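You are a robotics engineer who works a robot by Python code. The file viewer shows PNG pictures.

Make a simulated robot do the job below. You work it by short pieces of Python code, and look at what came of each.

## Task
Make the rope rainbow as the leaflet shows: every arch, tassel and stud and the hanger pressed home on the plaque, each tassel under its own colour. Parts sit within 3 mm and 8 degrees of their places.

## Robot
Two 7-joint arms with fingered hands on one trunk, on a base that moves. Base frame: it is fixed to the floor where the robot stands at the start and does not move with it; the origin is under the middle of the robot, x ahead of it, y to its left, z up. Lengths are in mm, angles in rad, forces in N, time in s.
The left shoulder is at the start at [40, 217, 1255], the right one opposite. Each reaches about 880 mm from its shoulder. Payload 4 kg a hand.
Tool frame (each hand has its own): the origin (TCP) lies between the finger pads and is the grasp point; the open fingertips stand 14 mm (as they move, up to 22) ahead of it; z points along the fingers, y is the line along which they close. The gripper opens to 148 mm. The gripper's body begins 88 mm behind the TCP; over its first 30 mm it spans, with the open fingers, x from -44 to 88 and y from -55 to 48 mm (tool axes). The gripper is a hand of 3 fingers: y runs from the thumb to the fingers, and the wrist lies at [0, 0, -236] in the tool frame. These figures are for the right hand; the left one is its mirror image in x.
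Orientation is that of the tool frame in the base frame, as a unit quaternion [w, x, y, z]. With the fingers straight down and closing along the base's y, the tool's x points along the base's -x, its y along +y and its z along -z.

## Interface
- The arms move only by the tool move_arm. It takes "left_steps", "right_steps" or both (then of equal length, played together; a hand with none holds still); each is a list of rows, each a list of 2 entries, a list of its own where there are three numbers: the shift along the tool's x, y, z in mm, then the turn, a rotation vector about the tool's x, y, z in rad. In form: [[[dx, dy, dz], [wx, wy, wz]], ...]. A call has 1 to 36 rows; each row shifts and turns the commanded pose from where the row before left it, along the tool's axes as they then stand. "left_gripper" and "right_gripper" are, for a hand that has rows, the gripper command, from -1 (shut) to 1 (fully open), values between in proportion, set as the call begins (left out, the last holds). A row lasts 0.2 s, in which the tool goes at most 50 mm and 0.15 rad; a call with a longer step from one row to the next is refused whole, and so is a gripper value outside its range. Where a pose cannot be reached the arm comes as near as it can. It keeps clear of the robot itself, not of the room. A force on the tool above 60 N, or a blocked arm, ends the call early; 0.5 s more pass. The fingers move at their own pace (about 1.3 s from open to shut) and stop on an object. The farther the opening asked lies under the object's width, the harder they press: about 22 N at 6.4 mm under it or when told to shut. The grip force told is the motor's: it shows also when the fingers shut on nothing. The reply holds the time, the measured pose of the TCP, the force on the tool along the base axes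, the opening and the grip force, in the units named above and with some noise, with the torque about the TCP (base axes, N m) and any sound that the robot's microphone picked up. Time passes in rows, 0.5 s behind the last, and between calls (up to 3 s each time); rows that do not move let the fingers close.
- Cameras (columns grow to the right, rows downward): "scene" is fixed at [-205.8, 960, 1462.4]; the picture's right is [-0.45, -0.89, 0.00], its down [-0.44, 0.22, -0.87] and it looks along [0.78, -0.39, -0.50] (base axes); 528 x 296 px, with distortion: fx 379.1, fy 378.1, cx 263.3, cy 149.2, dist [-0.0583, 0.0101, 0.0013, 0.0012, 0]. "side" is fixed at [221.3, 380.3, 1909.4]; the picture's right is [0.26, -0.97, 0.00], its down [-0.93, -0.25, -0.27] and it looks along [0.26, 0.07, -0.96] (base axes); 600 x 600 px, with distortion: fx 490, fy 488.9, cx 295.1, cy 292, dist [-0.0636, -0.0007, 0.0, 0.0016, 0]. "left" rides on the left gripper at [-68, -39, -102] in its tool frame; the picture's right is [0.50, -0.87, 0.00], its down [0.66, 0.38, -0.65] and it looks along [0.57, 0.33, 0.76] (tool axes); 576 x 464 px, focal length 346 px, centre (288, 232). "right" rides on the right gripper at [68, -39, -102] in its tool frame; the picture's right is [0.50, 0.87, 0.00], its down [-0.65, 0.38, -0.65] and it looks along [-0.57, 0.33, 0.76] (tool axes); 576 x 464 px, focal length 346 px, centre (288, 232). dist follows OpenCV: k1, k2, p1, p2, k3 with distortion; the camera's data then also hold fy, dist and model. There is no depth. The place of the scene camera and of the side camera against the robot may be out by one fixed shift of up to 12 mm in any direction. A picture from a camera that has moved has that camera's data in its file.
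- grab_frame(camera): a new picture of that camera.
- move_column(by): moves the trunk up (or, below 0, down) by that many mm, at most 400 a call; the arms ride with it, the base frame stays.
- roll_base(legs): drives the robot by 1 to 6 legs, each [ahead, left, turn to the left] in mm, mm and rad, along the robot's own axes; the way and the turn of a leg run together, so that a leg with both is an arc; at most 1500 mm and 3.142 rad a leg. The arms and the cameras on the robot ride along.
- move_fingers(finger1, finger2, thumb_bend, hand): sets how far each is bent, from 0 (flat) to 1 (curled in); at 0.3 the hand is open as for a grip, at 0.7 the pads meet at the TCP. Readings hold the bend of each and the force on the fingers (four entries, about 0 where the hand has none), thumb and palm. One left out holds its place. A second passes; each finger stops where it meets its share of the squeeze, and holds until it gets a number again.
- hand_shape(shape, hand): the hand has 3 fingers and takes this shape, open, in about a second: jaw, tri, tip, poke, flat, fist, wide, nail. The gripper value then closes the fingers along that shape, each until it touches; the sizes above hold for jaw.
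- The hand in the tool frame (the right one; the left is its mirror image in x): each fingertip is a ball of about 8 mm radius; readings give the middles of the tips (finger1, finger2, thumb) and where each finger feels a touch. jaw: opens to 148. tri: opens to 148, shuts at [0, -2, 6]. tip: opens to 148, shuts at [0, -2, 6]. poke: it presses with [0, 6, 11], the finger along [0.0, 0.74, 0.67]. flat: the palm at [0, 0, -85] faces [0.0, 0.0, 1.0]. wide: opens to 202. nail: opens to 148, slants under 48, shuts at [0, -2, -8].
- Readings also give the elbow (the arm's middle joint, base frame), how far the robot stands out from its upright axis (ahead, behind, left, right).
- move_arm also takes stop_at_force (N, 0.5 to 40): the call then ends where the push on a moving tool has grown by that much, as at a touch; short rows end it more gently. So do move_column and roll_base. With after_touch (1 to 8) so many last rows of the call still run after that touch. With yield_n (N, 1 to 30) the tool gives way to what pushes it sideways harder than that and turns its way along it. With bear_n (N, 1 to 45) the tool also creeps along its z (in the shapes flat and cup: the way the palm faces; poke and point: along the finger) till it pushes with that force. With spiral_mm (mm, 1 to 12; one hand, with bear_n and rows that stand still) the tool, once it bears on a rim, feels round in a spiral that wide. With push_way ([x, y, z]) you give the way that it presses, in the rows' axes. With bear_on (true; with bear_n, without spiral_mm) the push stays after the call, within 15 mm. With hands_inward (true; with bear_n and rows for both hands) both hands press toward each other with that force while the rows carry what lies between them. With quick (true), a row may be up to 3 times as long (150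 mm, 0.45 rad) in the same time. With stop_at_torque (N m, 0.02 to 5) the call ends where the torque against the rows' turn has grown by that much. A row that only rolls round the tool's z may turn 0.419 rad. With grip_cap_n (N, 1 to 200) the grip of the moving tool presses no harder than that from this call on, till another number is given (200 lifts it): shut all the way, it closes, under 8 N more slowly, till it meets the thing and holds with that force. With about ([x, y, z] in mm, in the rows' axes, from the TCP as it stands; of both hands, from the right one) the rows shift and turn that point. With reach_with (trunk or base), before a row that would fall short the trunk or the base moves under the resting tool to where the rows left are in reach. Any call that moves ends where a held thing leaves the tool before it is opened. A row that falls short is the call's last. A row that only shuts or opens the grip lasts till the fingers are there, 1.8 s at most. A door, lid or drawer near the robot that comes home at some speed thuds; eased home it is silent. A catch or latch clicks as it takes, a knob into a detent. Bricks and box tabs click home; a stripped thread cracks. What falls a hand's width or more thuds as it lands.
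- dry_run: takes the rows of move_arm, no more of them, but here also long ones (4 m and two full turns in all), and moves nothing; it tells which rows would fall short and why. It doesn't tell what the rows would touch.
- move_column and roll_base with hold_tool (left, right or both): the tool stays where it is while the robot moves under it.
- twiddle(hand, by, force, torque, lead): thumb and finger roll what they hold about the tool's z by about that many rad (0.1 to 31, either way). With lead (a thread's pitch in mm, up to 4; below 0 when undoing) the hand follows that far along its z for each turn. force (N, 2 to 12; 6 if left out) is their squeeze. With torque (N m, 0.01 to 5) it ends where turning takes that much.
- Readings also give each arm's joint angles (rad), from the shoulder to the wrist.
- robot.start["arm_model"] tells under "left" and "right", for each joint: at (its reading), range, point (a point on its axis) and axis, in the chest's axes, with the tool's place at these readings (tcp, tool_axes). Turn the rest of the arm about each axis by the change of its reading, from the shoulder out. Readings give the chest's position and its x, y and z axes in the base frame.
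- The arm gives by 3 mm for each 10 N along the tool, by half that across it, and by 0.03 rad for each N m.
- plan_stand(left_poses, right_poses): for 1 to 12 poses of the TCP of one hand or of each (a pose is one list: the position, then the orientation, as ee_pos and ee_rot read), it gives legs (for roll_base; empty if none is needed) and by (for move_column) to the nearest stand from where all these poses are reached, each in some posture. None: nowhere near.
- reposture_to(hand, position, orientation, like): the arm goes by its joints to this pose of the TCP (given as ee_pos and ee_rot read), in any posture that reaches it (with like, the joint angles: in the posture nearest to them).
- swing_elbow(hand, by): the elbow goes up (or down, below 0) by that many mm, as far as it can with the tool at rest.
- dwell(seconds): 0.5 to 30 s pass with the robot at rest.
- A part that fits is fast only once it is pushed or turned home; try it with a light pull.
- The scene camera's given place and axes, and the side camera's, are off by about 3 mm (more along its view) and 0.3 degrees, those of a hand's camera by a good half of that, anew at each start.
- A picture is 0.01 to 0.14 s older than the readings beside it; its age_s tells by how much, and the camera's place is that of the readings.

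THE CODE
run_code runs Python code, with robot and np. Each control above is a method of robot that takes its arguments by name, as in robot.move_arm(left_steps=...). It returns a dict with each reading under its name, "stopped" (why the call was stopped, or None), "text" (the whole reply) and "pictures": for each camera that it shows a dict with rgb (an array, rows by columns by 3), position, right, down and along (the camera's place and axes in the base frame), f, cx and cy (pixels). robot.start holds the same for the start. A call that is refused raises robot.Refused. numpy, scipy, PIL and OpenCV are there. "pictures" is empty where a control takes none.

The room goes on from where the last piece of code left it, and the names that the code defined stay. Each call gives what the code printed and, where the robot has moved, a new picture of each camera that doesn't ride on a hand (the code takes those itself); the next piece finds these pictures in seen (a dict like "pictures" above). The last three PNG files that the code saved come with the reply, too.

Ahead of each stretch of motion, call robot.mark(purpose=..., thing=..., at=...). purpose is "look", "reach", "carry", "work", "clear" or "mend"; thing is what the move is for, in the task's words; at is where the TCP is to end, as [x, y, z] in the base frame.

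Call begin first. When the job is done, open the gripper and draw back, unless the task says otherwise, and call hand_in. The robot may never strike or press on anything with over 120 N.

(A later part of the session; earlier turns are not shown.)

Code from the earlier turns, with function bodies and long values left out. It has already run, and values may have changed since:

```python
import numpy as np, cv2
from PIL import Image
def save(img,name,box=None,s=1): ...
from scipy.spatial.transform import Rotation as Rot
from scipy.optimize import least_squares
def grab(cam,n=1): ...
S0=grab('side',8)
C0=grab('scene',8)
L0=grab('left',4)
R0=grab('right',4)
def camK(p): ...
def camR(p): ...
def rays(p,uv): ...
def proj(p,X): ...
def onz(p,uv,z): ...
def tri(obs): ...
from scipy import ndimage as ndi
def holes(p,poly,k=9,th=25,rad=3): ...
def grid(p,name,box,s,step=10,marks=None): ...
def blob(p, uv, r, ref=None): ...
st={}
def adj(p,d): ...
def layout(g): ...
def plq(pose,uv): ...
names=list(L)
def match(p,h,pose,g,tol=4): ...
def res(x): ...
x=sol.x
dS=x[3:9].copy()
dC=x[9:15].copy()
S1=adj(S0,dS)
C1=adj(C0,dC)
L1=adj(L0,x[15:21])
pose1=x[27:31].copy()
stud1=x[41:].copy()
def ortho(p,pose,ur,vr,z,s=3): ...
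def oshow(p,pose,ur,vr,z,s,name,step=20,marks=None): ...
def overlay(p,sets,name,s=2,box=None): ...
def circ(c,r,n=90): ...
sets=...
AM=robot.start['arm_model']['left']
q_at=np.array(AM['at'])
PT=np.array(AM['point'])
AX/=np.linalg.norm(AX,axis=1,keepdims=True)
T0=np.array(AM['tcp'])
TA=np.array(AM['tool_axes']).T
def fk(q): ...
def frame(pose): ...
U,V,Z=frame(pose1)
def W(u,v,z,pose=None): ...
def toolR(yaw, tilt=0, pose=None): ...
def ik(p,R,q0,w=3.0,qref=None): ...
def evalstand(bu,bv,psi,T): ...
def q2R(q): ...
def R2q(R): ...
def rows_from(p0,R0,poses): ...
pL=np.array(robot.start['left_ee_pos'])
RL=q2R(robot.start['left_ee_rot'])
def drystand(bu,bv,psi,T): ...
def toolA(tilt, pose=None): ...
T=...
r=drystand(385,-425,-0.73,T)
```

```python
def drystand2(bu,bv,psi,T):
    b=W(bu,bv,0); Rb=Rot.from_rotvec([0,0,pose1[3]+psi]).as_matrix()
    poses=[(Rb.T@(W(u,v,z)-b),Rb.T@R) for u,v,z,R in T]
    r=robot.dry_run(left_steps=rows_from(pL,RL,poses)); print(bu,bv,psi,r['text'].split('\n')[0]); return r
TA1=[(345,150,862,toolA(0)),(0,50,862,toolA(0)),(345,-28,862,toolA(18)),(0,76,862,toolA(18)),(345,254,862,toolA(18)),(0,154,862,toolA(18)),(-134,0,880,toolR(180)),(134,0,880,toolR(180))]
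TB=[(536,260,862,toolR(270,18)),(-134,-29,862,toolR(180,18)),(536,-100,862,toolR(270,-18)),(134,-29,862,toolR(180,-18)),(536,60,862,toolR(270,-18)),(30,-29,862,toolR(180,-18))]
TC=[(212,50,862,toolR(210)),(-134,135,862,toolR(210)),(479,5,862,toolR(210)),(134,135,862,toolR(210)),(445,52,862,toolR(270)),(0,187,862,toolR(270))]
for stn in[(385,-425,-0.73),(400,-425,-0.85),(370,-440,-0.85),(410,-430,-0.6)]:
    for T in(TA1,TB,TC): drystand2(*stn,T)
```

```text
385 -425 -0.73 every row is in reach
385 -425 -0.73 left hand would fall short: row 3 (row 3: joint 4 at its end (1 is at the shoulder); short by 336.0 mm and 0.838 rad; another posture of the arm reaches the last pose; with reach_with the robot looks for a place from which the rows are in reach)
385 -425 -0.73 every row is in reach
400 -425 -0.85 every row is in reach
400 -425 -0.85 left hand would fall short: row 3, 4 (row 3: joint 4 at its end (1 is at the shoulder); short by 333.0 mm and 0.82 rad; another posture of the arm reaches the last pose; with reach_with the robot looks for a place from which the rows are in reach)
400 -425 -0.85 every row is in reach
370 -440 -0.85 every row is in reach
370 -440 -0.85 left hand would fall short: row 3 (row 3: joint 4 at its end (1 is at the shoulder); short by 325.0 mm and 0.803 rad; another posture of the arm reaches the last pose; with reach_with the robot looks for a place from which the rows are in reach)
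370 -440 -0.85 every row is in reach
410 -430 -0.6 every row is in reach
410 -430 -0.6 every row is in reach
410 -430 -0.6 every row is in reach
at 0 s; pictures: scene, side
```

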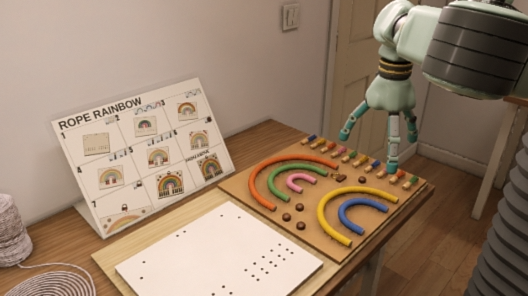

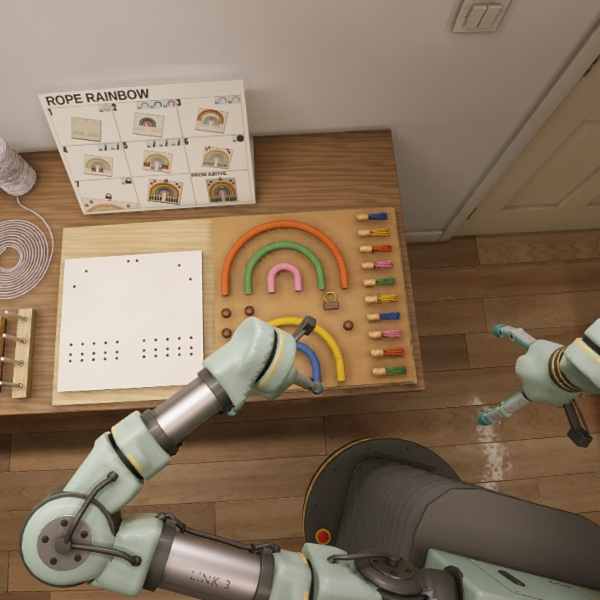

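```python
def grab(cam,n=1):
    acc=None; ps=[];Ms=[]
    for i in range(n):
        p=robot.grab_frame(camera=cam)['pictures'][cam]
        acc=p['rgb'].astype(float) if acc is None else acc+p['rgb']
        ps.append(p['position']);Ms.append([p['right'],p['down'],p['along']])
    p=dict(p); p['rgb']=np.clip(acc/n+0.5,0,255).astype(np.uint8); p['fl']=acc/n
    p['position']=np.mean(ps,0); p['right'],p['down'],p['along']=np.mean(Ms,0); p['psd']=np.std(ps,0)
    return p
tgt=W(405,-430,0); th=pose1[3]-0.65-0.002
d=Rot.from_rotvec([0,0,-th/2]).as_matrix()@(tgt-[1.1,-1,0])/np.sinc(th/2/np.pi)
print(tgt,d,th)
b=Rot.from_rotvec([0,0,th]).as_matrix()
robot.mark(purpose='reach',thing='pink arch',at=(tgt+b@pL).round().tolist())
r=robot.roll_base(legs=[[float(d[0]),float(d[1]),float(th)]]); print(r['text']); last=r
```

```text
[ 24.044 245.92    0.   ] [-17.021 248.476   0.   ] -0.32209840143676405
clock: 2.9
left_ee_pos: [437.5, 570.0, 1074.5]
left_ee_rot: [-0.002, 0.161, 0.987, -0.001]
left_contact_force: [-0.5, 1.1, 0.9]
left_moment: [0.01, 0.0, 0.0]
left_finger_gap: 147.8
left_grip_force: 0.1
left_shape: jaw
left_bend: [0.3, 0.3, 0.3]
left_finger forces: [0.1, 0.1, 0.0, 0.0, 0.1, 0.1]
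left_fingertips: [[-71.3, 40.2, 6.6], [70.5, 40.8, 5.6], [-0.6, -82.6, 6.5]]
left_joint angles: [0.267, 1.833, -0.253, 2.274, -1.887, 1.712, -1.473]
left_elbow: [245.8, 774.0, 1347.9]
right_ee_pos: [398.4, 173.1, 1133.4]
right_ee_rot: [-0.002, 0.162, 0.987, 0.0]
right_contact_force: [0.4, 0.4, -1.1]
right_moment: [0.01, -0.01, 0.02]
right_finger_gap: 147.9
right_grip_force: 0.1
right_shape: jaw
right_bend: [0.3, 0.3, 0.3]
right_finger forces: [0.0, 0.0, 0.0, 0.1, 0.0, 0.0]
right_fingertips: [[71.0, 41.3, 5.7], [-71.4, 40.4, 6.9], [0.4, -81.5, 6.4]]
right_joint angles: [1.794, 0.119, -1.443, 1.841, -1.995, 2.033, 2.641]
right_elbow: [326.2, -96.8, 1340.1]
trunk travel left (down, up): [-425.0, 81.0]
robot x, y, heading: [20.3, 245.0, -0.324]
stands out: [470.0, 276.0, 650.0, 288.0]
chest position: [27.2, 247.3, 1255.3]
chest axes: [[0.9482, -0.3177, -0.0034], [0.3177, 0.9482, -0.0015], [0.0037, 0.0004, 1.0]]
at 3 s; pictures: scene, side
```

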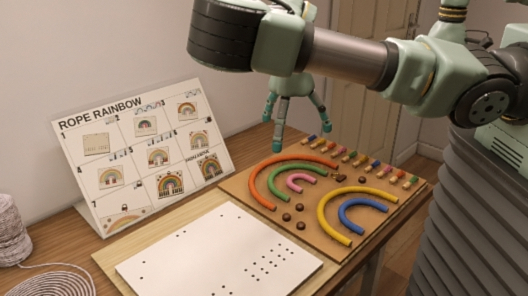

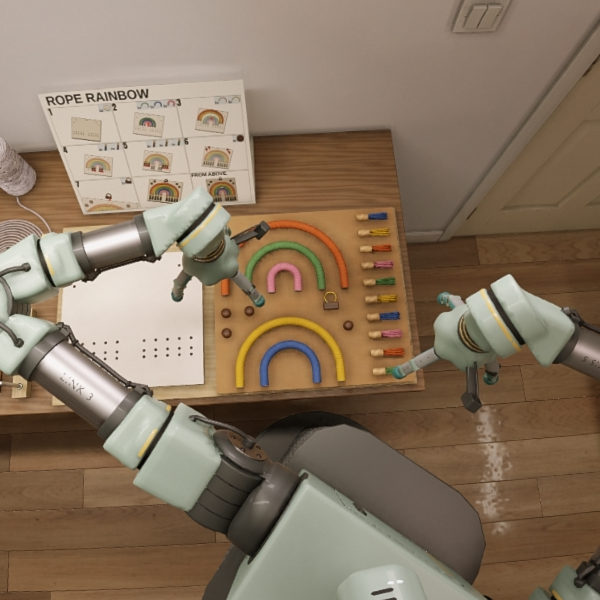

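```python
L2=grab('left',4); R2=grab('right',3); S2=grab('side',4); C2=grab('scene',4)
print(L2['position'],L2['psd'],L2['along'])
LAY=layout([30,26,-22,-36,10,187.5,107.85,169.75,133.9,134.6])
HW=lambda pose=None: plq(pose1 if pose is None else pose,[LAY[n] for n in names])
overlay(L2,[(HW(),(255,0,0))],'a.png',2.3)
save(R2['rgb'],'b.png',None,2.3)
```

```text
[ 488.5  511.9 1177.5] [0. 0. 0.] [-0.436  0.49  -0.755]
at 3 s; pictures: a.png, b.png
```

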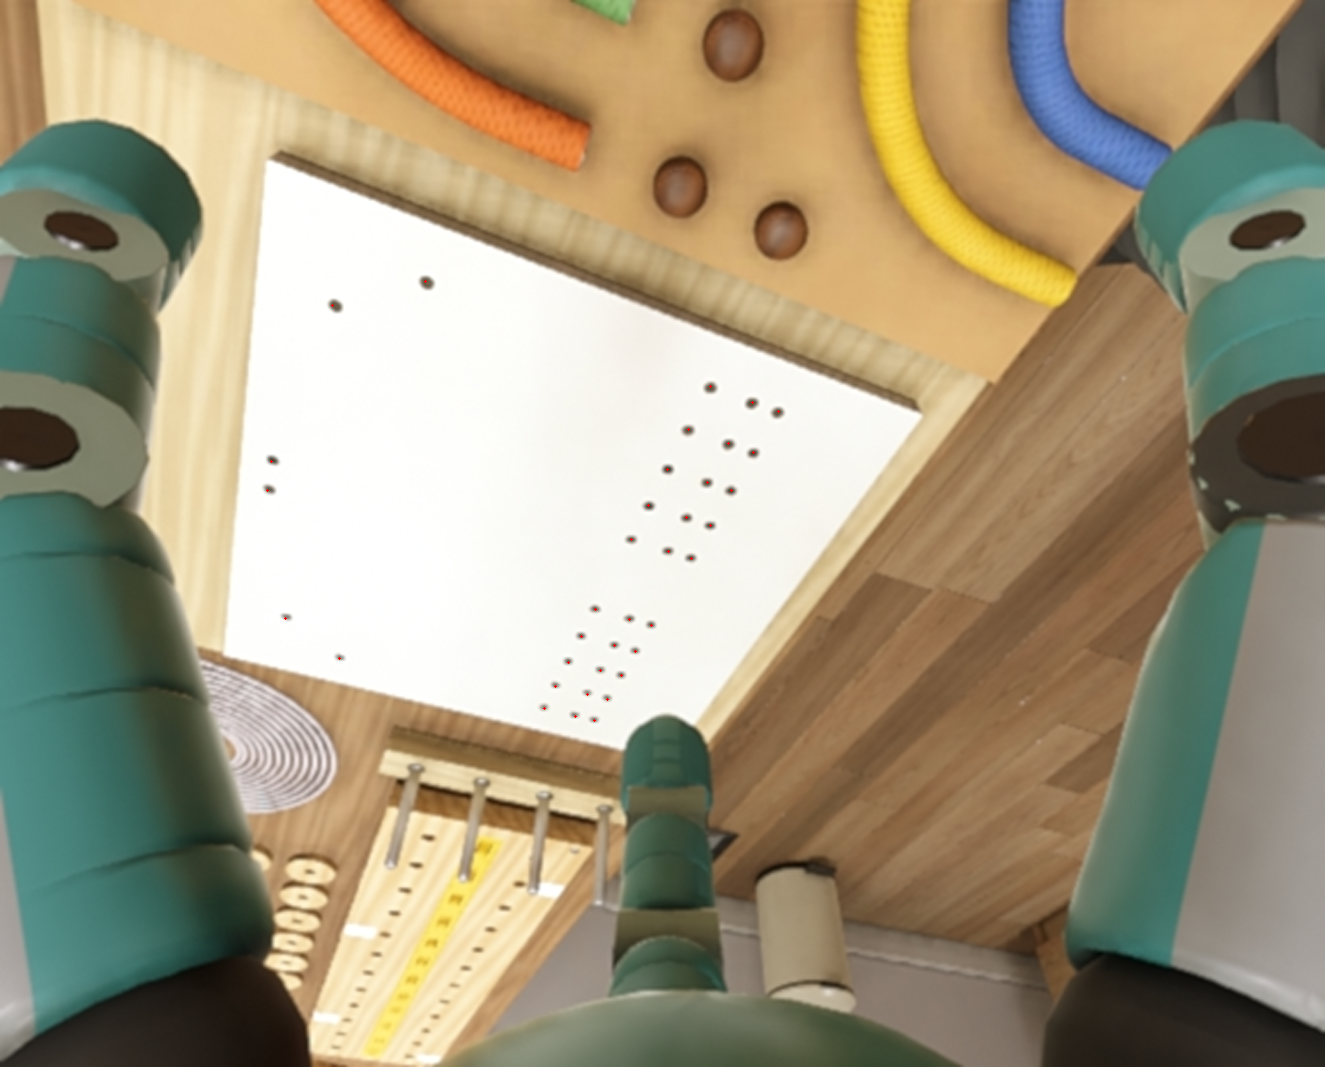

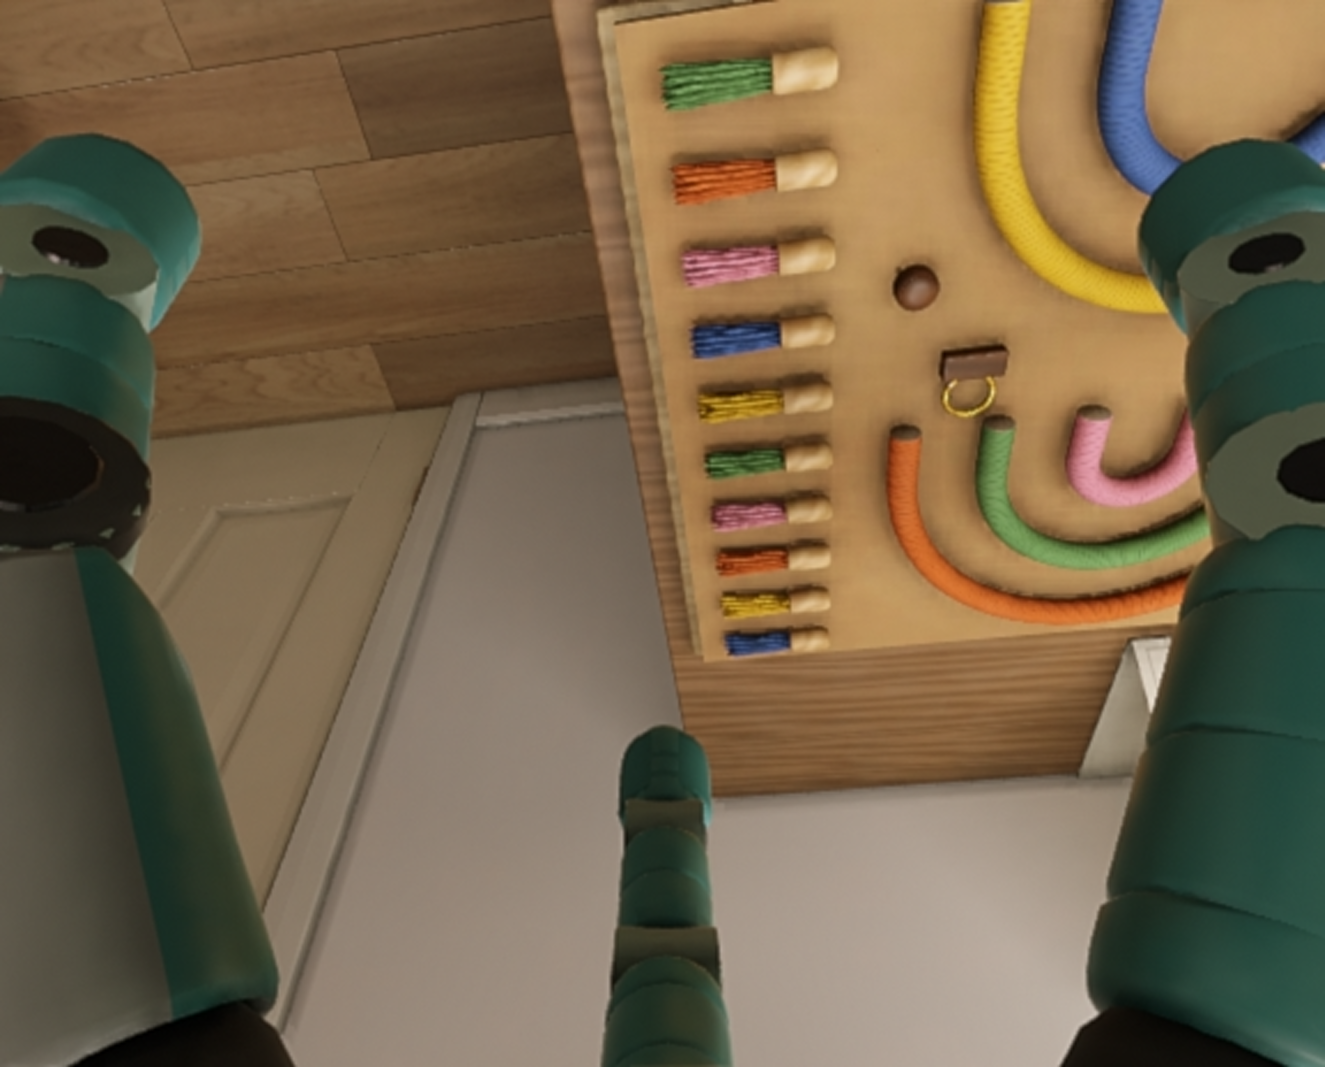

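```python
def find_holes(p,pose=None,tol=4,only=None):
    g=(p['fl'] if 'fl' in p else p['rgb'].astype(float)).mean(2).astype(np.float32)
    X=HW(pose); c=(X-p['position'])@camR(p).T; uv=proj(p,X); out={}
    for n,Xi,ci,q in zip(names,X,c,uv):
        if only and n not in only: continue
        if ci[2]<30: continue
        rim=proj(p,circ(Xi,2.6,24))-q
        rr=np.abs(rim).max(); R=int(rr+3)
        q0=q.copy(); ok=True
        for it in range(3):
            x0,y0=int(round(q[0])),int(round(q[1]))
            if x0-R<0 or y0-R<0 or x0+R>=g.shape[1] or y0+R>=g.shape[0]: ok=False;break
            sub=g[y0-R:y0+R+1,x0-R:x0+R+1]; yy,xx=np.mgrid[y0-R:y0+R+1,x0-R:x0+R+1]
            dd=np.hypot(xx-q[0],yy-q[1]); ring=(dd>R-1.2)&(dd<=R+0.3)
            bg=np.median(sub[ring]); w=np.clip(bg-sub,0,None)*(dd<=R-0.8); w[w<0.12*w.max()]=0
            if bg<110 or w.max()<0.25*bg: ok=False;break
            q=np.array([(xx*w).sum(),(yy*w).sum()])/w.sum()
        if ok and sub[ring].min()>0.8*bg and np.linalg.norm(q-q0)<tol: out[n]=q
    return out
def hadj(p,d):
    # correction given in the camera's own axes
    M=camR(p); return adj(p,np.r_[d[:3]@M,d[3:]@M])
mL2=find_holes(L2); mS2=find_holes(adj(S2,dS)); mC2=find_holes(adj(C2,dC)); print(len(mL2),len(mS2),len(mC2))
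mS=find_holes(S1); mC=find_holes(C1); mL=find_holes(L1); print(len(mS),len(mC),len(mL))
st2={}
for i,k in enumerate('ABCD'):
    X=[stud1[1+2*i],stud1[2+2*i],stud1[0]]; st2[k]=list(st[k])
    for p,rad in((L2,19),(R2,15)):
        q=proj(p,X)[0]
        if (p is L2 and k!='D') or (p is R2 and k=='D'):
            b=blob(p,q,rad); print(k,q,b); st2[k].append((p,b))
def res(x):
    sh=x[:3]; dS=x[3:9].copy(); dC=x[9:15].copy(); dL=x[15:21]; dR=x[21:27]; db=x[50:53]
    r=[sh/7,dS[:3]/3,dS[3:]/0.004,dC[:3]/3,dC[3:]/0.004,dL[:3]/1.5,dL[3:]/0.003,dR[:3]/1.5,dR[3:]/0.003,db/[2,2,0.3]]
    r.append((x[31:36]-[30,26,-22,-36,10])/0.01)
    dS[:3]+=sh; dC[:3]+=sh; d0=np.r_[db,0,0,0]
    cams={id(S0):adj(S0,dS),id(C0):adj(C0,dC),id(L0):adj(hadj(L0,dL),d0),id(R0):adj(hadj(R0,dR),d0),id(L2):hadj(L2,dL),id(R2):hadj(R2,dR)}
    pose=x[27:31]; L=layout(x[31:41])
    for p,m in((S0,mS),(C0,mC),(L0,mL),(L2,mL2)):
        r.append(((proj(cams[id(p)],plq(pose,[L[n] for n in m]))-np.array(list(m.values())))/0.15).ravel())
    for i,k in enumerate('ABCD'):
        X=[x[42+2*i],x[43+2*i],x[41]]
        for p,b in st2[k]: r.append((proj(cams[id(p)],X)[0]-b[:2])/0.4)
    return np.concatenate(r)
x0=np.r_[x[:15],np.zeros(12),x[27:50],0,0,0]
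sol=least_squares(res,x0,x_scale='jac'); x=sol.x
sd=np.sqrt(np.diag(np.linalg.inv(sol.jac.T@sol.jac)))
print(sol.cost,len(sol.fun)); print(x[:3],x[3:9],x[9:15],x[15:21],x[21:27],sep='\n'); print('pose',x[27:31],sd[27:31]); print('g',x[31:41]); print(x[41:],sd[41:])
```

```text
36 21 22
36 22 9
A [295.15   80.259] [295.91   79.752  27.289]
B [318.104  18.358] [318.652  18.184  30.694]
C [339.044  98.827] [339.046  99.514  25.265]
D [398.423 122.587] [397.485 124.047  20.648]
29.316621976581107 269
[ 1.189 -7.137 -6.059]
[-0.969 -1.106  4.08  -0.001  0.002  0.002]
[ 1.188 -0.205 -5.192  0.004 -0.001 -0.   ]
[-0.404  0.327 -1.571 -0.002 -0.    -0.003]
[ 0.68  -1.124  0.517  0.003 -0.001  0.001]
pose [299.21  769.634 848.178   0.33 ] [1.374 1.264 1.416 0.002]
g [ 30.     26.    -22.    -36.     10.    187.689 107.893 169.723 133.953 134.762]
[849.887 415.551 583.453 434.236 535.284 373.046 569.451 458.983 315.93    0.188   1.289   0.145] [1.469 1.294 1.265 1.27  1.248 1.268 1.266 1.304 1.324 0.467 0.506 0.266]
at 3 s; pictures: none, as the robot has not moved
```

```python
dS=x[3:9].copy(); dS[:3]+=x[:3]; dC=x[9:15].copy(); dC[:3]+=x[:3]; dL=x[15:21].copy(); dR=x[21:27].copy()
pose1=x[27:31].copy(); U,V,Z=frame(pose1); LAY=layout(x[31:41]); stud1=x[41:50].copy(); d0=np.r_[x[50:53],0,0,0]
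S1=adj(S0,dS);C1=adj(C0,dC);S2a=adj(S2,dS);C2a=adj(C2,dC);L2a=hadj(L2,dL);R2a=hadj(R2,dR);R0a=adj(hadj(R0,dR),d0);L0a=adj(hadj(L0,dL),d0)
def uvz(X):
    X=np.array(X,float); d=X-[pose1[0],pose1[1],0]; return np.stack([d@U,d@V,d[...,2]],-1)
def samp(p,pts):
    im=p['fl'] if 'fl' in p else p['rgb'].astype(float)
    return np.stack([ndi.map_coordinates(im[...,c],[pts[...,1],pts[...,0]],order=1,mode='nearest') for c in range(3)],-1)
def chroma(c):
    l=np.log(c+12); return l-l.mean(-1,keepdims=True)
def edges(p,P0,N0,col,rng=3.0,ctol=0.35,lum=0.35):
    # P0: predicted px, N0: outward normals; returns offsets and ok mask
    ts=np.arange(-rng-2,rng+2.01,0.25); pts=P0[:,None]+N0[:,None]*ts[None,:,None]; Tn=np.c_[-N0[:,1],N0[:,0]]
    c=sum(samp(p,pts+k*Tn[:,None]) for k in(-1,0,1))/3
    g=np.linalg.norm(ndi.gaussian_filter1d(c,2,axis=1,order=1),axis=2)
    ch=chroma(c); dist=np.linalg.norm(ch-chroma(np.array(col,float)),axis=2)
    off=np.zeros(len(P0)); ok=np.zeros(len(P0),bool); H,Wd=p['rgb'].shape[:2]
    for i in range(len(P0)):
        if not(3<P0[i,0]<Wd-4 and 3<P0[i,1]<H-4): continue
        best=None
        for k in range(8,len(ts)-8):
            if g[i,k]>=g[i,k-1] and g[i,k]>g[i,k+1] and g[i,k]>2.0 and dist[i,k-7]<ctol and dist[i,k+7]>dist[i,k-7]+0.08:
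                sc=g[i,k]*(dist[i,k+7]-dist[i,k-7])
                if best is None or sc>best[0]: best=(sc,k)
        if best:
            k=best[1]; a,b,cc=g[i,k-1:k+2]; off[i]=ts[k]+0.25*0.5*(a-cc)/(a-2*b+cc); ok[i]=True
    return off,ok
AR=dict(pink=30,blue=56,green=82,yellow=108,orange=134)
def arch_line(R,step=5,leg=30):
    # local: origin at arc centre, y toward apex
    a=np.linspace(0,np.pi,int(np.pi*R/step)+1); l=np.arange(3,leg-2,step)
    C=np.r_[np.c_[R*np.cos(a),R*np.sin(a),0*a],np.c_[R+0*l,-l,0*l],np.c_[-R+0*l,-l,0*l]]
    T=np.r_[np.c_[-np.sin(a),np.cos(a),0*a],np.tile([0,1,0],(2*len(l),1))]
    return C,T
def bodyT(b):
    # b: u,v,z,pitch(about U),roll(about V),yaw
    B=np.c_[U,V,Z]; return W(*b[:3]),B@Rot.from_rotvec(b[3:6]).as_matrix()
def tube_sil(p,C,T,r):
    d=C-p['position']; d-= (d*T).sum(1,keepdims=True)*T; D=np.linalg.norm(d,axis=1,keepdims=True); d/=D
    n=np.cross(T,d); s=r/D; c=np.sqrt(np.clip(1-s*s,0,1))
    return np.r_[C+r*(c*n-s*d),C+r*(-c*n-s*d)],np.r_[T,T],np.r_[C,C]
def arch_sil(p,b,R,r=9,leg=30,ends=True):
    t,Rm=bodyT(b); C,T=arch_line(R); X,TT,CC=tube_sil(p,C@Rm.T+t,T@Rm.T,r)
    if ends:
        for sg in(-1,1):
            e=t+Rm@[sg*R,-leg,0]; d=Rm.T@(p['position']-e); far=d[1]>0
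            ph=np.arctan2(d[2],d[0])+np.linspace(-0.9,0.9,7)   # rim on the camera's side
            X=np.r_[X,e+np.c_[r*np.cos(ph),0*ph,r*np.sin(ph)]@Rm.T]; TT=np.r_[TT,np.c_[-np.sin(ph),0*ph,np.cos(ph)]@Rm.T]
            CC=np.r_[CC,X[-7:]+Rm[:,1]*3]
    return X,TT,CC
def fit_model(views,silf,x0,prior,cols,rngs=(3,2,1.5),ctol=0.35,verbose=True):
    x=np.array(x0,float); x0=x.copy(); prior=np.array(prior,float)
    for rng in rngs:
        obs=[]
        for p,col in zip(views,cols):
            X,T,C=silf(p,x); P0=proj(p,X); tt=proj(p,X+0.2*T)-P0; tt/=np.linalg.norm(tt,axis=1,keepdims=True)+1e-9
            N=np.c_[-tt[:,1],tt[:,0]]; N*=np.sign(((P0-proj(p,C))*N).sum(1))[:,None]
            front=((X-p['position'])@camR(p)[2])>20
            sc=p.get('sc',1)
            off,ok=edges(p,P0,N,col,rng*sc,ctol); ok&=front
            if 'mask' in p:
                ii=np.clip(np.round(P0).astype(int),0,[p['rgb'].shape[1]-1,p['rgb'].shape[0]-1]); ok&=~p['mask'][ii[:,1],ii[:,0]]
            obs.append((p,ok,(P0+N*off[:,None])[ok],N[ok]))
        def f(x):
            r=[((proj(p,silf(p,x)[0][ok])-E)*N).sum(1)/p.get('sig',0.4) for p,ok,E,N in obs if ok.any()]
            return np.concatenate(r+[np.zeros(0)])
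        def ff(x):
            r=f(x); r=np.sign(r)*np.sqrt(np.log1p(r*r)); return np.r_[r,(x-x0)/prior]
        s=least_squares(ff,x,x_scale=prior); x=s.x
    sd=np.sqrt(np.diag(np.linalg.inv(s.jac.T@s.jac)))
    if verbose: print('  n',[int(o[1].sum()) for o in obs],'med',np.median(np.abs(f(x))).round(2),'x',x,'sd',sd)
    return x,obs
def showfit(obs,silf,x,name,s=4,pad=15):
    ims=[]
    for p,ok,E,N in obs:
        X=silf(p,x)[0]; X=X[((X-p['position'])@camR(p)[2])>20]; P0=proj(p,X); H,Wd=p['rgb'].shape[:2]
        x0,y0=np.clip(P0.min(0)-pad,0,[Wd-10,H-10]).astype(int); x1,y1=np.clip(P0.max(0)+pad,[x0+10,y0+10],[Wd,H]).astype(int)
        k=min(700/(x1-x0),700/(y1-y0)); a=cv2.resize(p['rgb'][y0:y1,x0:x1],None,fx=k,fy=k,interpolation=cv2.INTER_CUBIC).copy()
        for pts,col in((P0,(0,255,255)),(E,(255,0,0))):
            for m in pts:
                if np.abs(m).max()<3000: cv2.circle(a,(int(round((m[0]-x0+0.5)*k-0.5)),int(round((m[1]-y0+0.5)*k-0.5))),1,col,-1)
        b=np.zeros((705,705,3),np.uint8); b[:a.shape[0],:a.shape[1]]=a; ims.append(b)
    if len(ims)%2 and len(ims)>1: ims.append(0*ims[0])
    Image.fromarray(ims[0] if len(ims)==1 else np.vstack([np.hstack(ims[i:i+2]) for i in range(0,len(ims),2)])).save(name)
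def colour(p,X):
    q=proj(p,X); H,Wd=p['rgb'].shape[:2]; q=q[(q[:,0]>1)&(q[:,0]<Wd-2)&(q[:,1]>1)&(q[:,1]<H-2)]
    return np.median(samp(p,q),0) if len(q) else np.array([0,0,0.])
ARCH={}; COL={}
for n,R in AR.items():
    b0=[345.3,120.5 if n in('pink','green','orange') else -84.5,853.5,0,0,0,9,30]
    t,Rm=bodyT(b0); Cw=arch_line(R)[0]@Rm.T+t
    COL[n]=colour(S1 if n in('pink','green','orange') else S2a,Cw)
    views=[S1 if n in('pink','green','orange') else S2a,C1,R2a,L2a]
    silf=lambda p,x:arch_sil(p,x[:6],R,x[6],x[7])
    print(n,COL[n]); xx,obs=fit_model(views,silf,b0,[5,5,5,.03,.03,.03,1,2],[COL[n]]*4); ARCH[n]=xx
    if n in('pink','yellow'): showfit(obs,silf,xx,n+'.png')
```

```text
pink [218.722 143.751 153.829]
  n [72, 72, 55, 0] med 0.68 x [347.483 119.138 856.02    0.018   0.01    0.011   7.104  30.136] sd [0.134 0.236 0.192 0.01  0.007 0.005 0.089 0.388]
blue [ 78.97   98.87  146.125]
  n [103, 100, 38, 33] med 0.43 x [346.914 -84.904 854.058  -0.009   0.006  -0.003   8.991  31.153] sd [0.057 0.1   0.162 0.005 0.003 0.004 0.04  0.298]
green [115.545 146.361  85.355]
  n [138, 134, 92, 0] med 0.64 x [346.889 121.885 856.678  -0.028   0.015   0.007   7.47   34.711] sd [0.098 0.191 0.237 0.005 0.002 0.002 0.062 0.35 ]
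yellow [206.45  162.674  42.682]
  n [170, 167, 68, 63] med 0.65 x [346.624 -84.743 855.864   0.009   0.     -0.001   7.791  30.746] sd [0.049 0.07  0.175 0.003 0.001 0.002 0.039 0.185]
orange [201.58  103.892  45.514]
  n [201, 174, 122, 28] med 0.58 x [347.168 119.685 853.262  -0.009  -0.003  -0.007   9.859  31.022] sd [0.072 0.162 0.199 0.002 0.001 0.001 0.05  0.245]
at 3 s; pictures: pink.png, yellow.png
```

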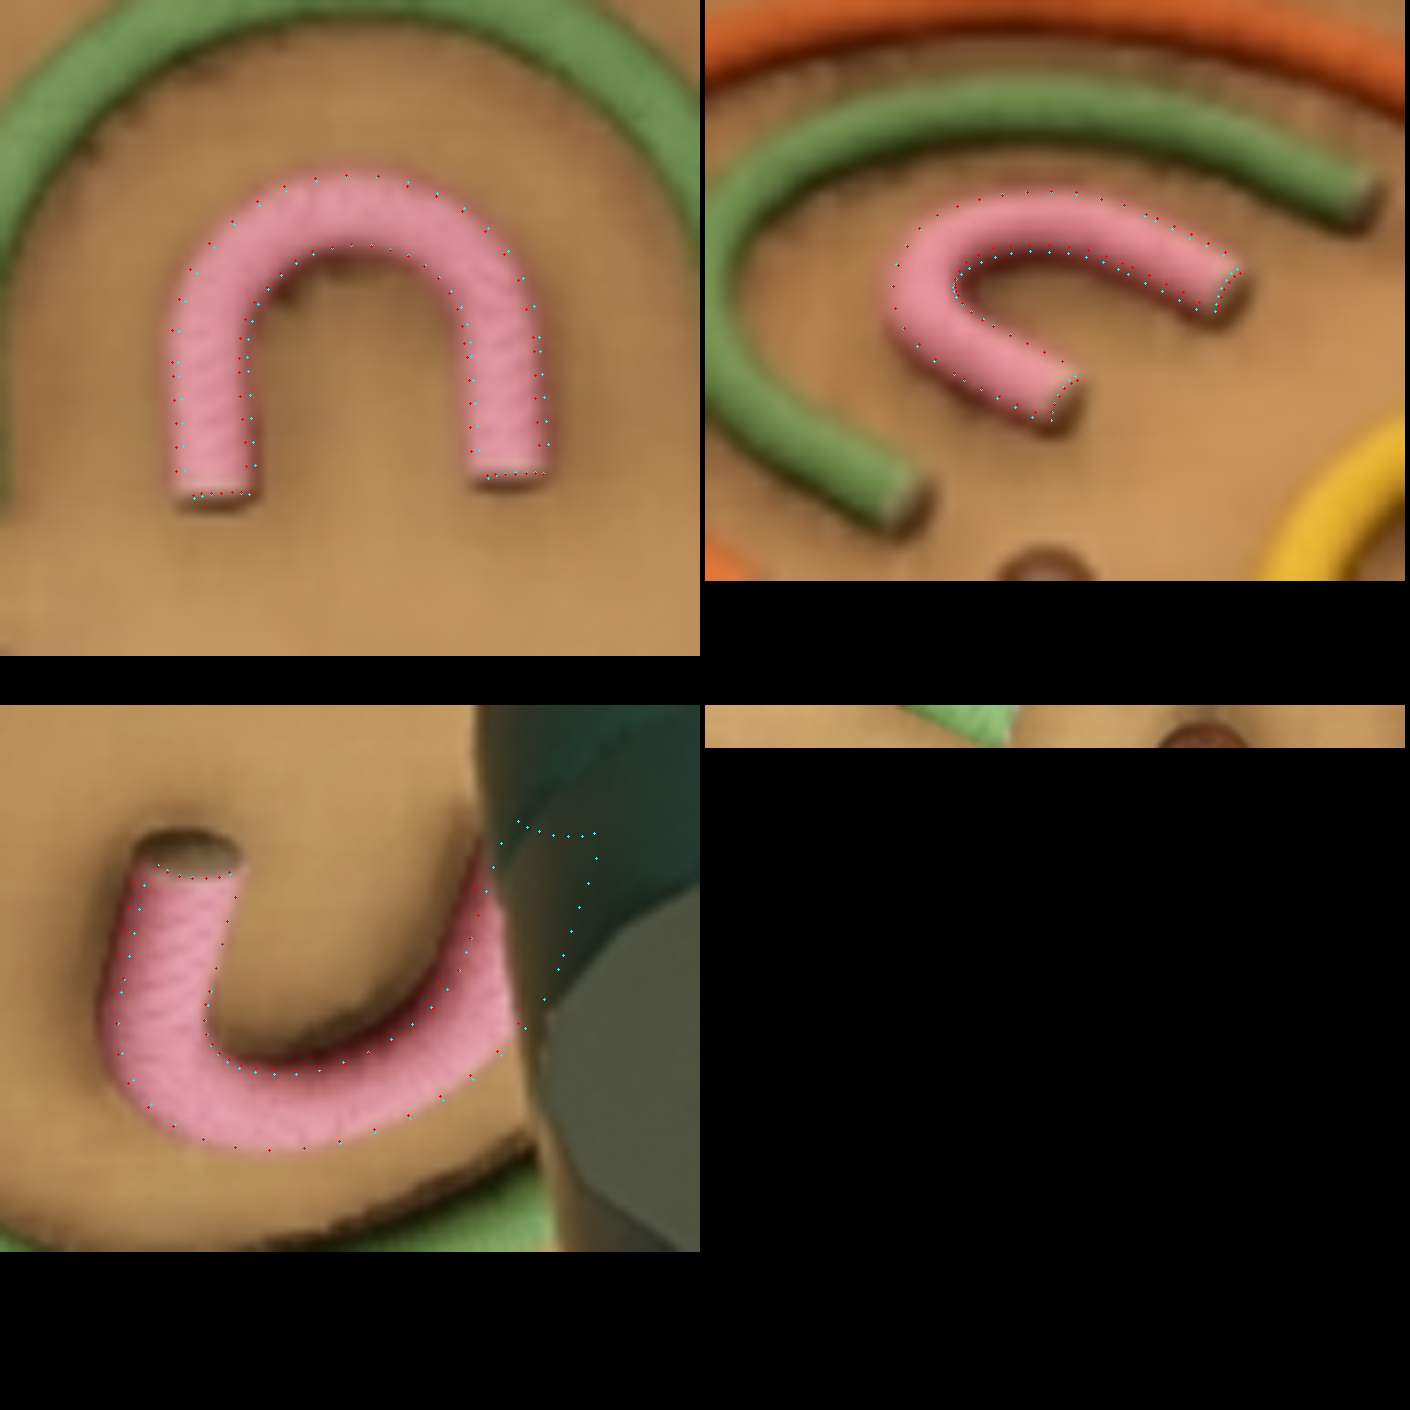

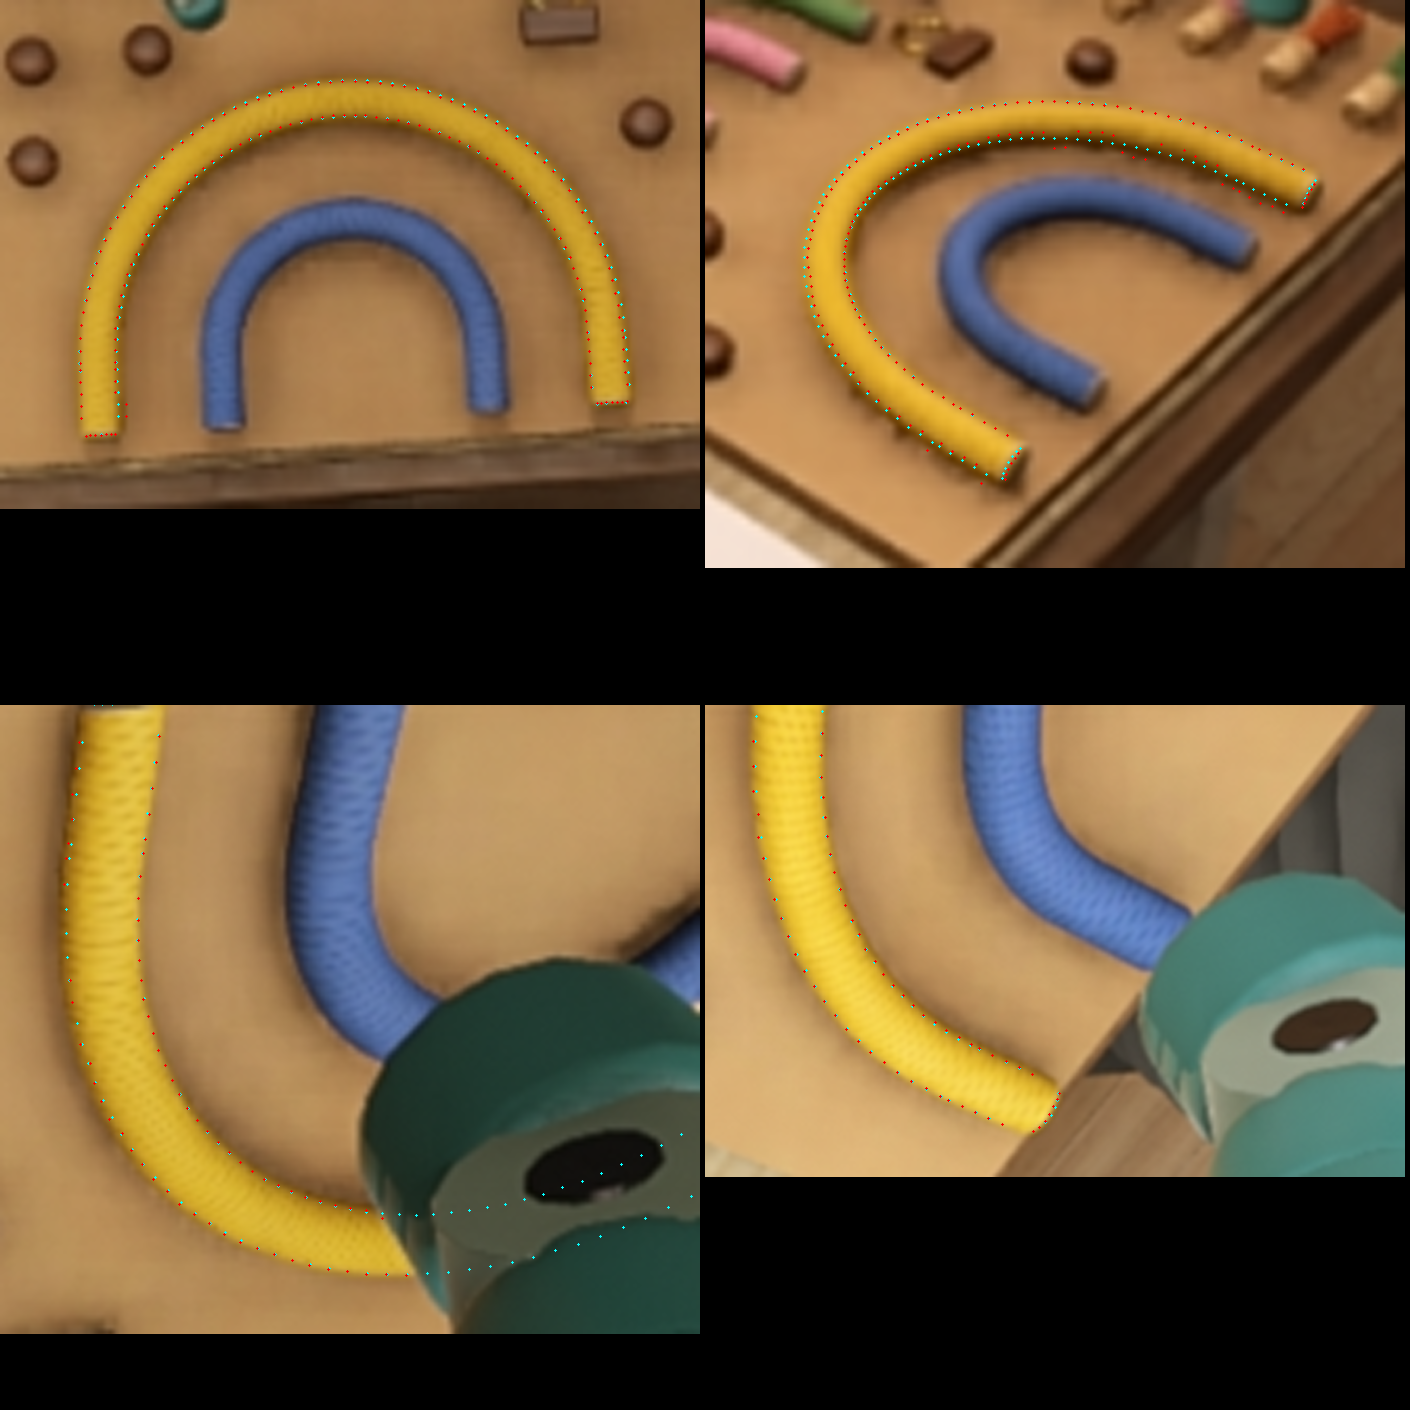

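```python
from scipy.interpolate import PchipInterpolator
def cur(hand='left'): return np.array(last[hand+'_ee_pos'],float), q2R(last[hand+'_ee_rot'])
def plan(p0,R0,wps,vmax=42,wmax=0.14,n=None,acc=14.0,yawdir=None):
    """smooth path through way points [(p,R)]; corners are rounded; eased start and end"""
    Ps=np.array([p0]+[w[0] for w in wps],float); Rs=[R0]+[w[1] for w in wps]
    rv=[]
    for a,b in zip(Rs[:-1],Rs[1:]): rv.append(Rot.from_matrix(a.T@b).as_rotvec())
    seg=np.maximum(np.linalg.norm(np.diff(Ps,axis=0),axis=1)/vmax,np.linalg.norm(rv,axis=1)/wmax)+1e-6
    s=np.r_[0,np.cumsum(seg)]; f=PchipInterpolator(s,Ps,axis=0) if len(s)>2 else (lambda t:Ps[0]+(Ps[1]-Ps[0])*t/s[-1])
    def at(t):
        k=min(np.searchsorted(s,t,side='right')-1,len(rv)-1)
        return np.array(f(t)),Rs[k]@Rot.from_rotvec(rv[k]*(t-s[k])/seg[k]).as_matrix()
    N=n or max(1,int(np.ceil(s[-1])))
    while True:
        i=np.arange(N)+1.0; w=np.minimum(1,np.minimum(i/2.5,(N+1-i)/3.0)); ts=np.cumsum(w)/w.sum()*s[-1]
        poses=[at(min(t,s[-1])) for t in ts]; rows=rows_from(p0,R0,poses)
        if n or all(np.linalg.norm(a)<=min(49.5,vmax*1.18) and np.linalg.norm(b)<=min(0.149,wmax*1.07) for a,b in rows): return rows
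        N+=1
Z3=[[0,0,0],[0,0,0]]
def gval(r): return float(2*(2*(r-8))/148-1)
def toolerr(R,Rt): return Rot.from_matrix(R@Rt.T).as_rotvec()@np.c_[U,V,Z]
def rep(r=None,Rt=None):
    r=r or last; p=np.array(r['left_ee_pos']); R=q2R(r['left_ee_rot']); B=np.c_[U,V,Z]
    print('t',r['clock'],'stop',r['stopped'],'uvz',uvz(p).round(2),'F',(np.array(r['left_contact_force'])@B).round(1),'M',(np.array(r['left_moment'])@B).round(2),'gap',r['left_finger_gap'],'grip',r['left_grip_force'],'' if Rt is None else 'rot '+str(toolerr(R,Rt).round(4)))
    std=('clock','left_ee','left_contact_force','left_moment','left_finger_gap','left_grip_force','left_shape','right_','trunk travel','robot x','stands out','chest','left_elbow')
    for l in r['text'].split('\n'):
        if not l.startswith(std): print('   ',l)
def mv(rows,**kw):
    global last
    last=robot.move_arm(left_steps=rows,**kw); return last
p0,R0_=cur(); Rp=toolR(330); hov=W(347.0,120.3+33.4,905)
Rmid=toolR(236)
rowsL=plan(p0,R0_,[((p0+hov)/2+[0,0,10],Rmid),(hov,Rp)])
pr,Rr=cur('right'); rowsR=plan(pr,Rr,[(W(790,-300,1120),Rot.from_rotvec([0,0,0.8]).as_matrix()@Rr)],n=len(rowsL))
print(len(rowsL)); print(robot.dry_run(left_steps=rowsL,right_steps=rowsR)['text'])
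```

```text
24
every row is in reach
left fingertips at the last pose, as now bent (base frame): [[478.0, 465.0, 900.0], [617.0, 438.0, 901.0], [571.0, 572.0, 901.0]]
right fingertips at the last pose, as now bent (base frame): [[188.0, -70.0, 1116.0], [315.0, -5.0, 1116.0], [308.0, -147.0, 1116.0]]
at 3 s; pictures: scene, side
```

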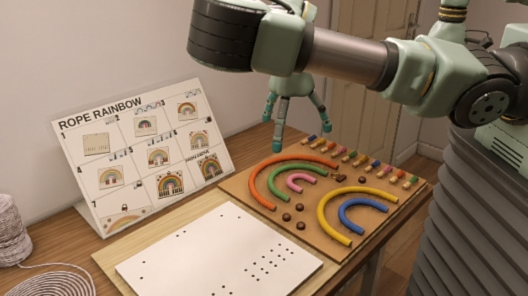

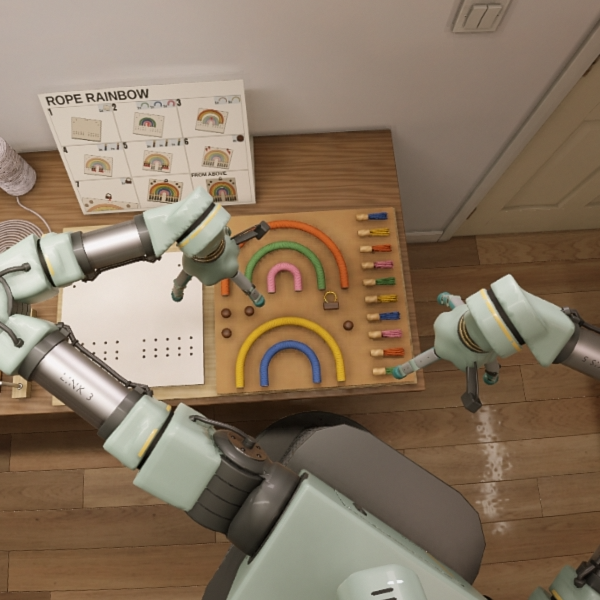

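```python
robot.mark(purpose='reach',thing='pink arch',at=hov.round().tolist())
mv(rowsL,right_steps=rowsR,left_gripper=gval(26)); rep(Rt=Rp)
def hand(n=2):
    p=hadj(grab('left',n),dL); p['sc']=2; p['st']=last; return p
H1=hand(3)
t,Rm=bodyT([347,120.3,854,0,0,0])
overlay(H1,[(arch_sil(H1,[347,120.3,854,0,0,0],R)[0],(0,255,255)) for R in(30,82,134)],'a.png',2.3)
```

```text
t 9.1 stop None uvz [345.16 152.16 906.9 ] F [ 0.4  0.2 -0.9] M [ 0.02 -0.02  0.03] gap 35.5 grip 0.0 rot [ 0.004  0.    -0.001]
    left_bend: [0.6, 0.6, 0.61]
    left_finger forces: [0.1, 0.0, 0.0, 0.0, 0.1, 0.0]
    left_fingertips: [[-22.2, 12.9, 6.5], [22.1, 12.7, 5.6], [-0.1, -25.4, 6.4]]
    left_joint angles: [-1.068, 2.206, 0.398, 1.859, -1.691, 0.902, 2.159]
    left joints allow a turn about the tool's z of: [5.061, -0.873]
    right joints allow a turn about the tool's z of: [1.92, -4.538]
at 9 s; pictures: scene, side, a.png
```

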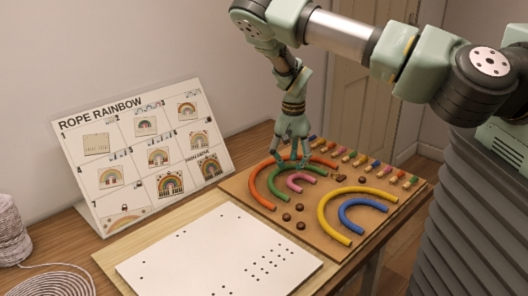

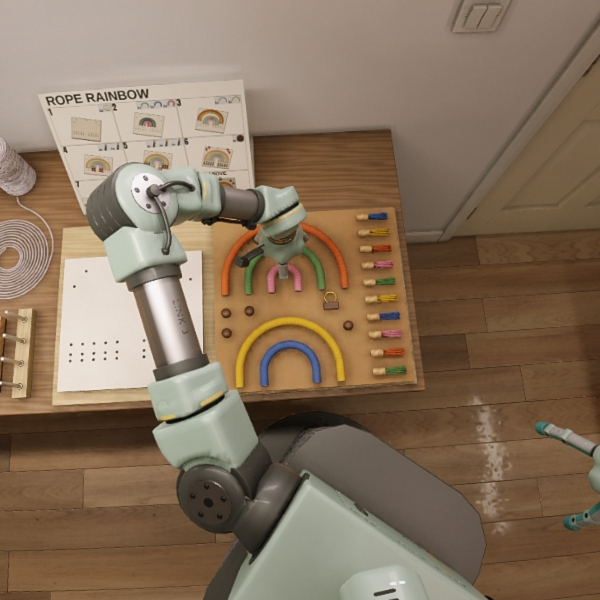

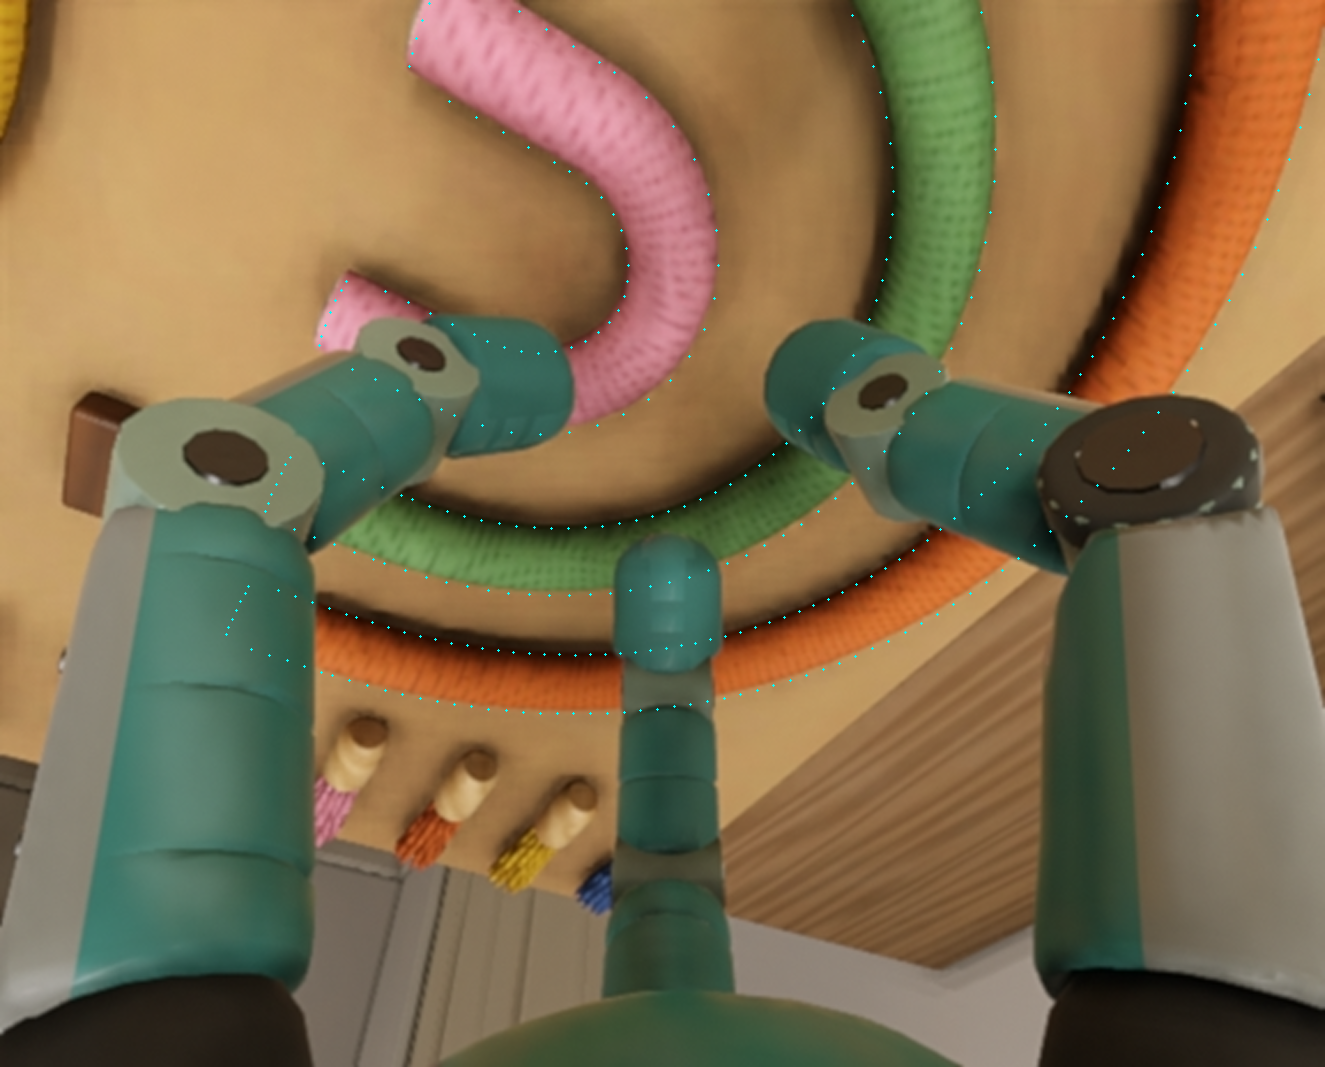

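```python
def edges(p,P0,N0,col,rng=3.0,ctol=0.35,mode=None):
    ts=np.arange(-rng-3,rng+3.01,0.25); pts=P0[:,None]+N0[:,None]*ts[None,:,None]; Tn=np.c_[-N0[:,1],N0[:,0]]
    c=sum(samp(p,pts+k*Tn[:,None]) for k in(-1,0,1))/3
    def hue(c):
        h=np.stack([c[...,0]-0.5*(c[...,1]+c[...,2]),0.866*(c[...,1]-c[...,2])],-1); return h/(np.linalg.norm(h,axis=-1,keepdims=True)+0.06*c.mean(-1,keepdims=True)+2)
    hc=hue(np.array(col,float)); dist=np.linalg.norm(hue(c)-hc,axis=2)
    dc=ndi.gaussian_filter1d(c,2,axis=1,order=1); g=np.linalg.norm(dc,axis=2)
    off=np.zeros(len(P0)); ok=np.zeros(len(P0),bool); H,Wd=p['rgb'].shape[:2]; m=9 if p.get('sc',1)>1 else 7
    for i in range(len(P0)):
        if not(4<P0[i,0]<Wd-5 and 4<P0[i,1]<H-5): continue
        best=None
        for k in range(12,len(ts)-12):
            if g[i,k]>=g[i,k-1] and g[i,k]>g[i,k+1] and g[i,k]>1.5 and dist[i,k-m]<ctol and dist[i,k+m]>dist[i,k-m]+0.15:
                o=c[i,k+m]
                if o.mean()<55 or (o[1]>o[0]+8 and o[2]>o[0]+2 and o.mean()<150): continue   # deep shadow or a finger
                sc=g[i,k]*(dist[i,k+m]-dist[i,k-m])
                if best is None or sc>best[0]: best=(sc,k)
        if best:
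            k=best[1]; a,b,cc=g[i,k-1:k+2]; off[i]=ts[k]+0.25*0.5*(a-cc)/(a-2*b+cc); ok[i]=True
    return off,ok
for n in('pink','green','orange'):
    R=AR[n]; silf=lambda p,x:arch_sil(p,x[:6],R,x[6],x[7])
    xx,obs=fit_model([H1],silf,[347,120.3,854,0,0,0,9,30],[3,3,.5,.001,.001,.01,.5,1],[COL[n]])
    if n=='pink': showfit(obs,silf,xx,'a.png')
```

```text
n [48] med 0.93 x [345.581 119.255 854.501  -0.     -0.      0.      8.573  29.982] sd [0.129 0.126 0.436 0.001 0.001 0.002 0.049 0.182]
  n [36] med 0.21 x [345.688 118.869 854.261  -0.     -0.      0.002   9.019  30.   ] sd [0.144 0.21  0.243 0.001 0.001 0.01  0.089 1.   ]
  n [48] med 0.17 x [346.154 119.158 853.967  -0.      0.     -0.      8.82   30.   ] sd [0.198 0.286 0.28  0.001 0.001 0.01  0.135 1.   ]
at 9 s; pictures: a.png
```

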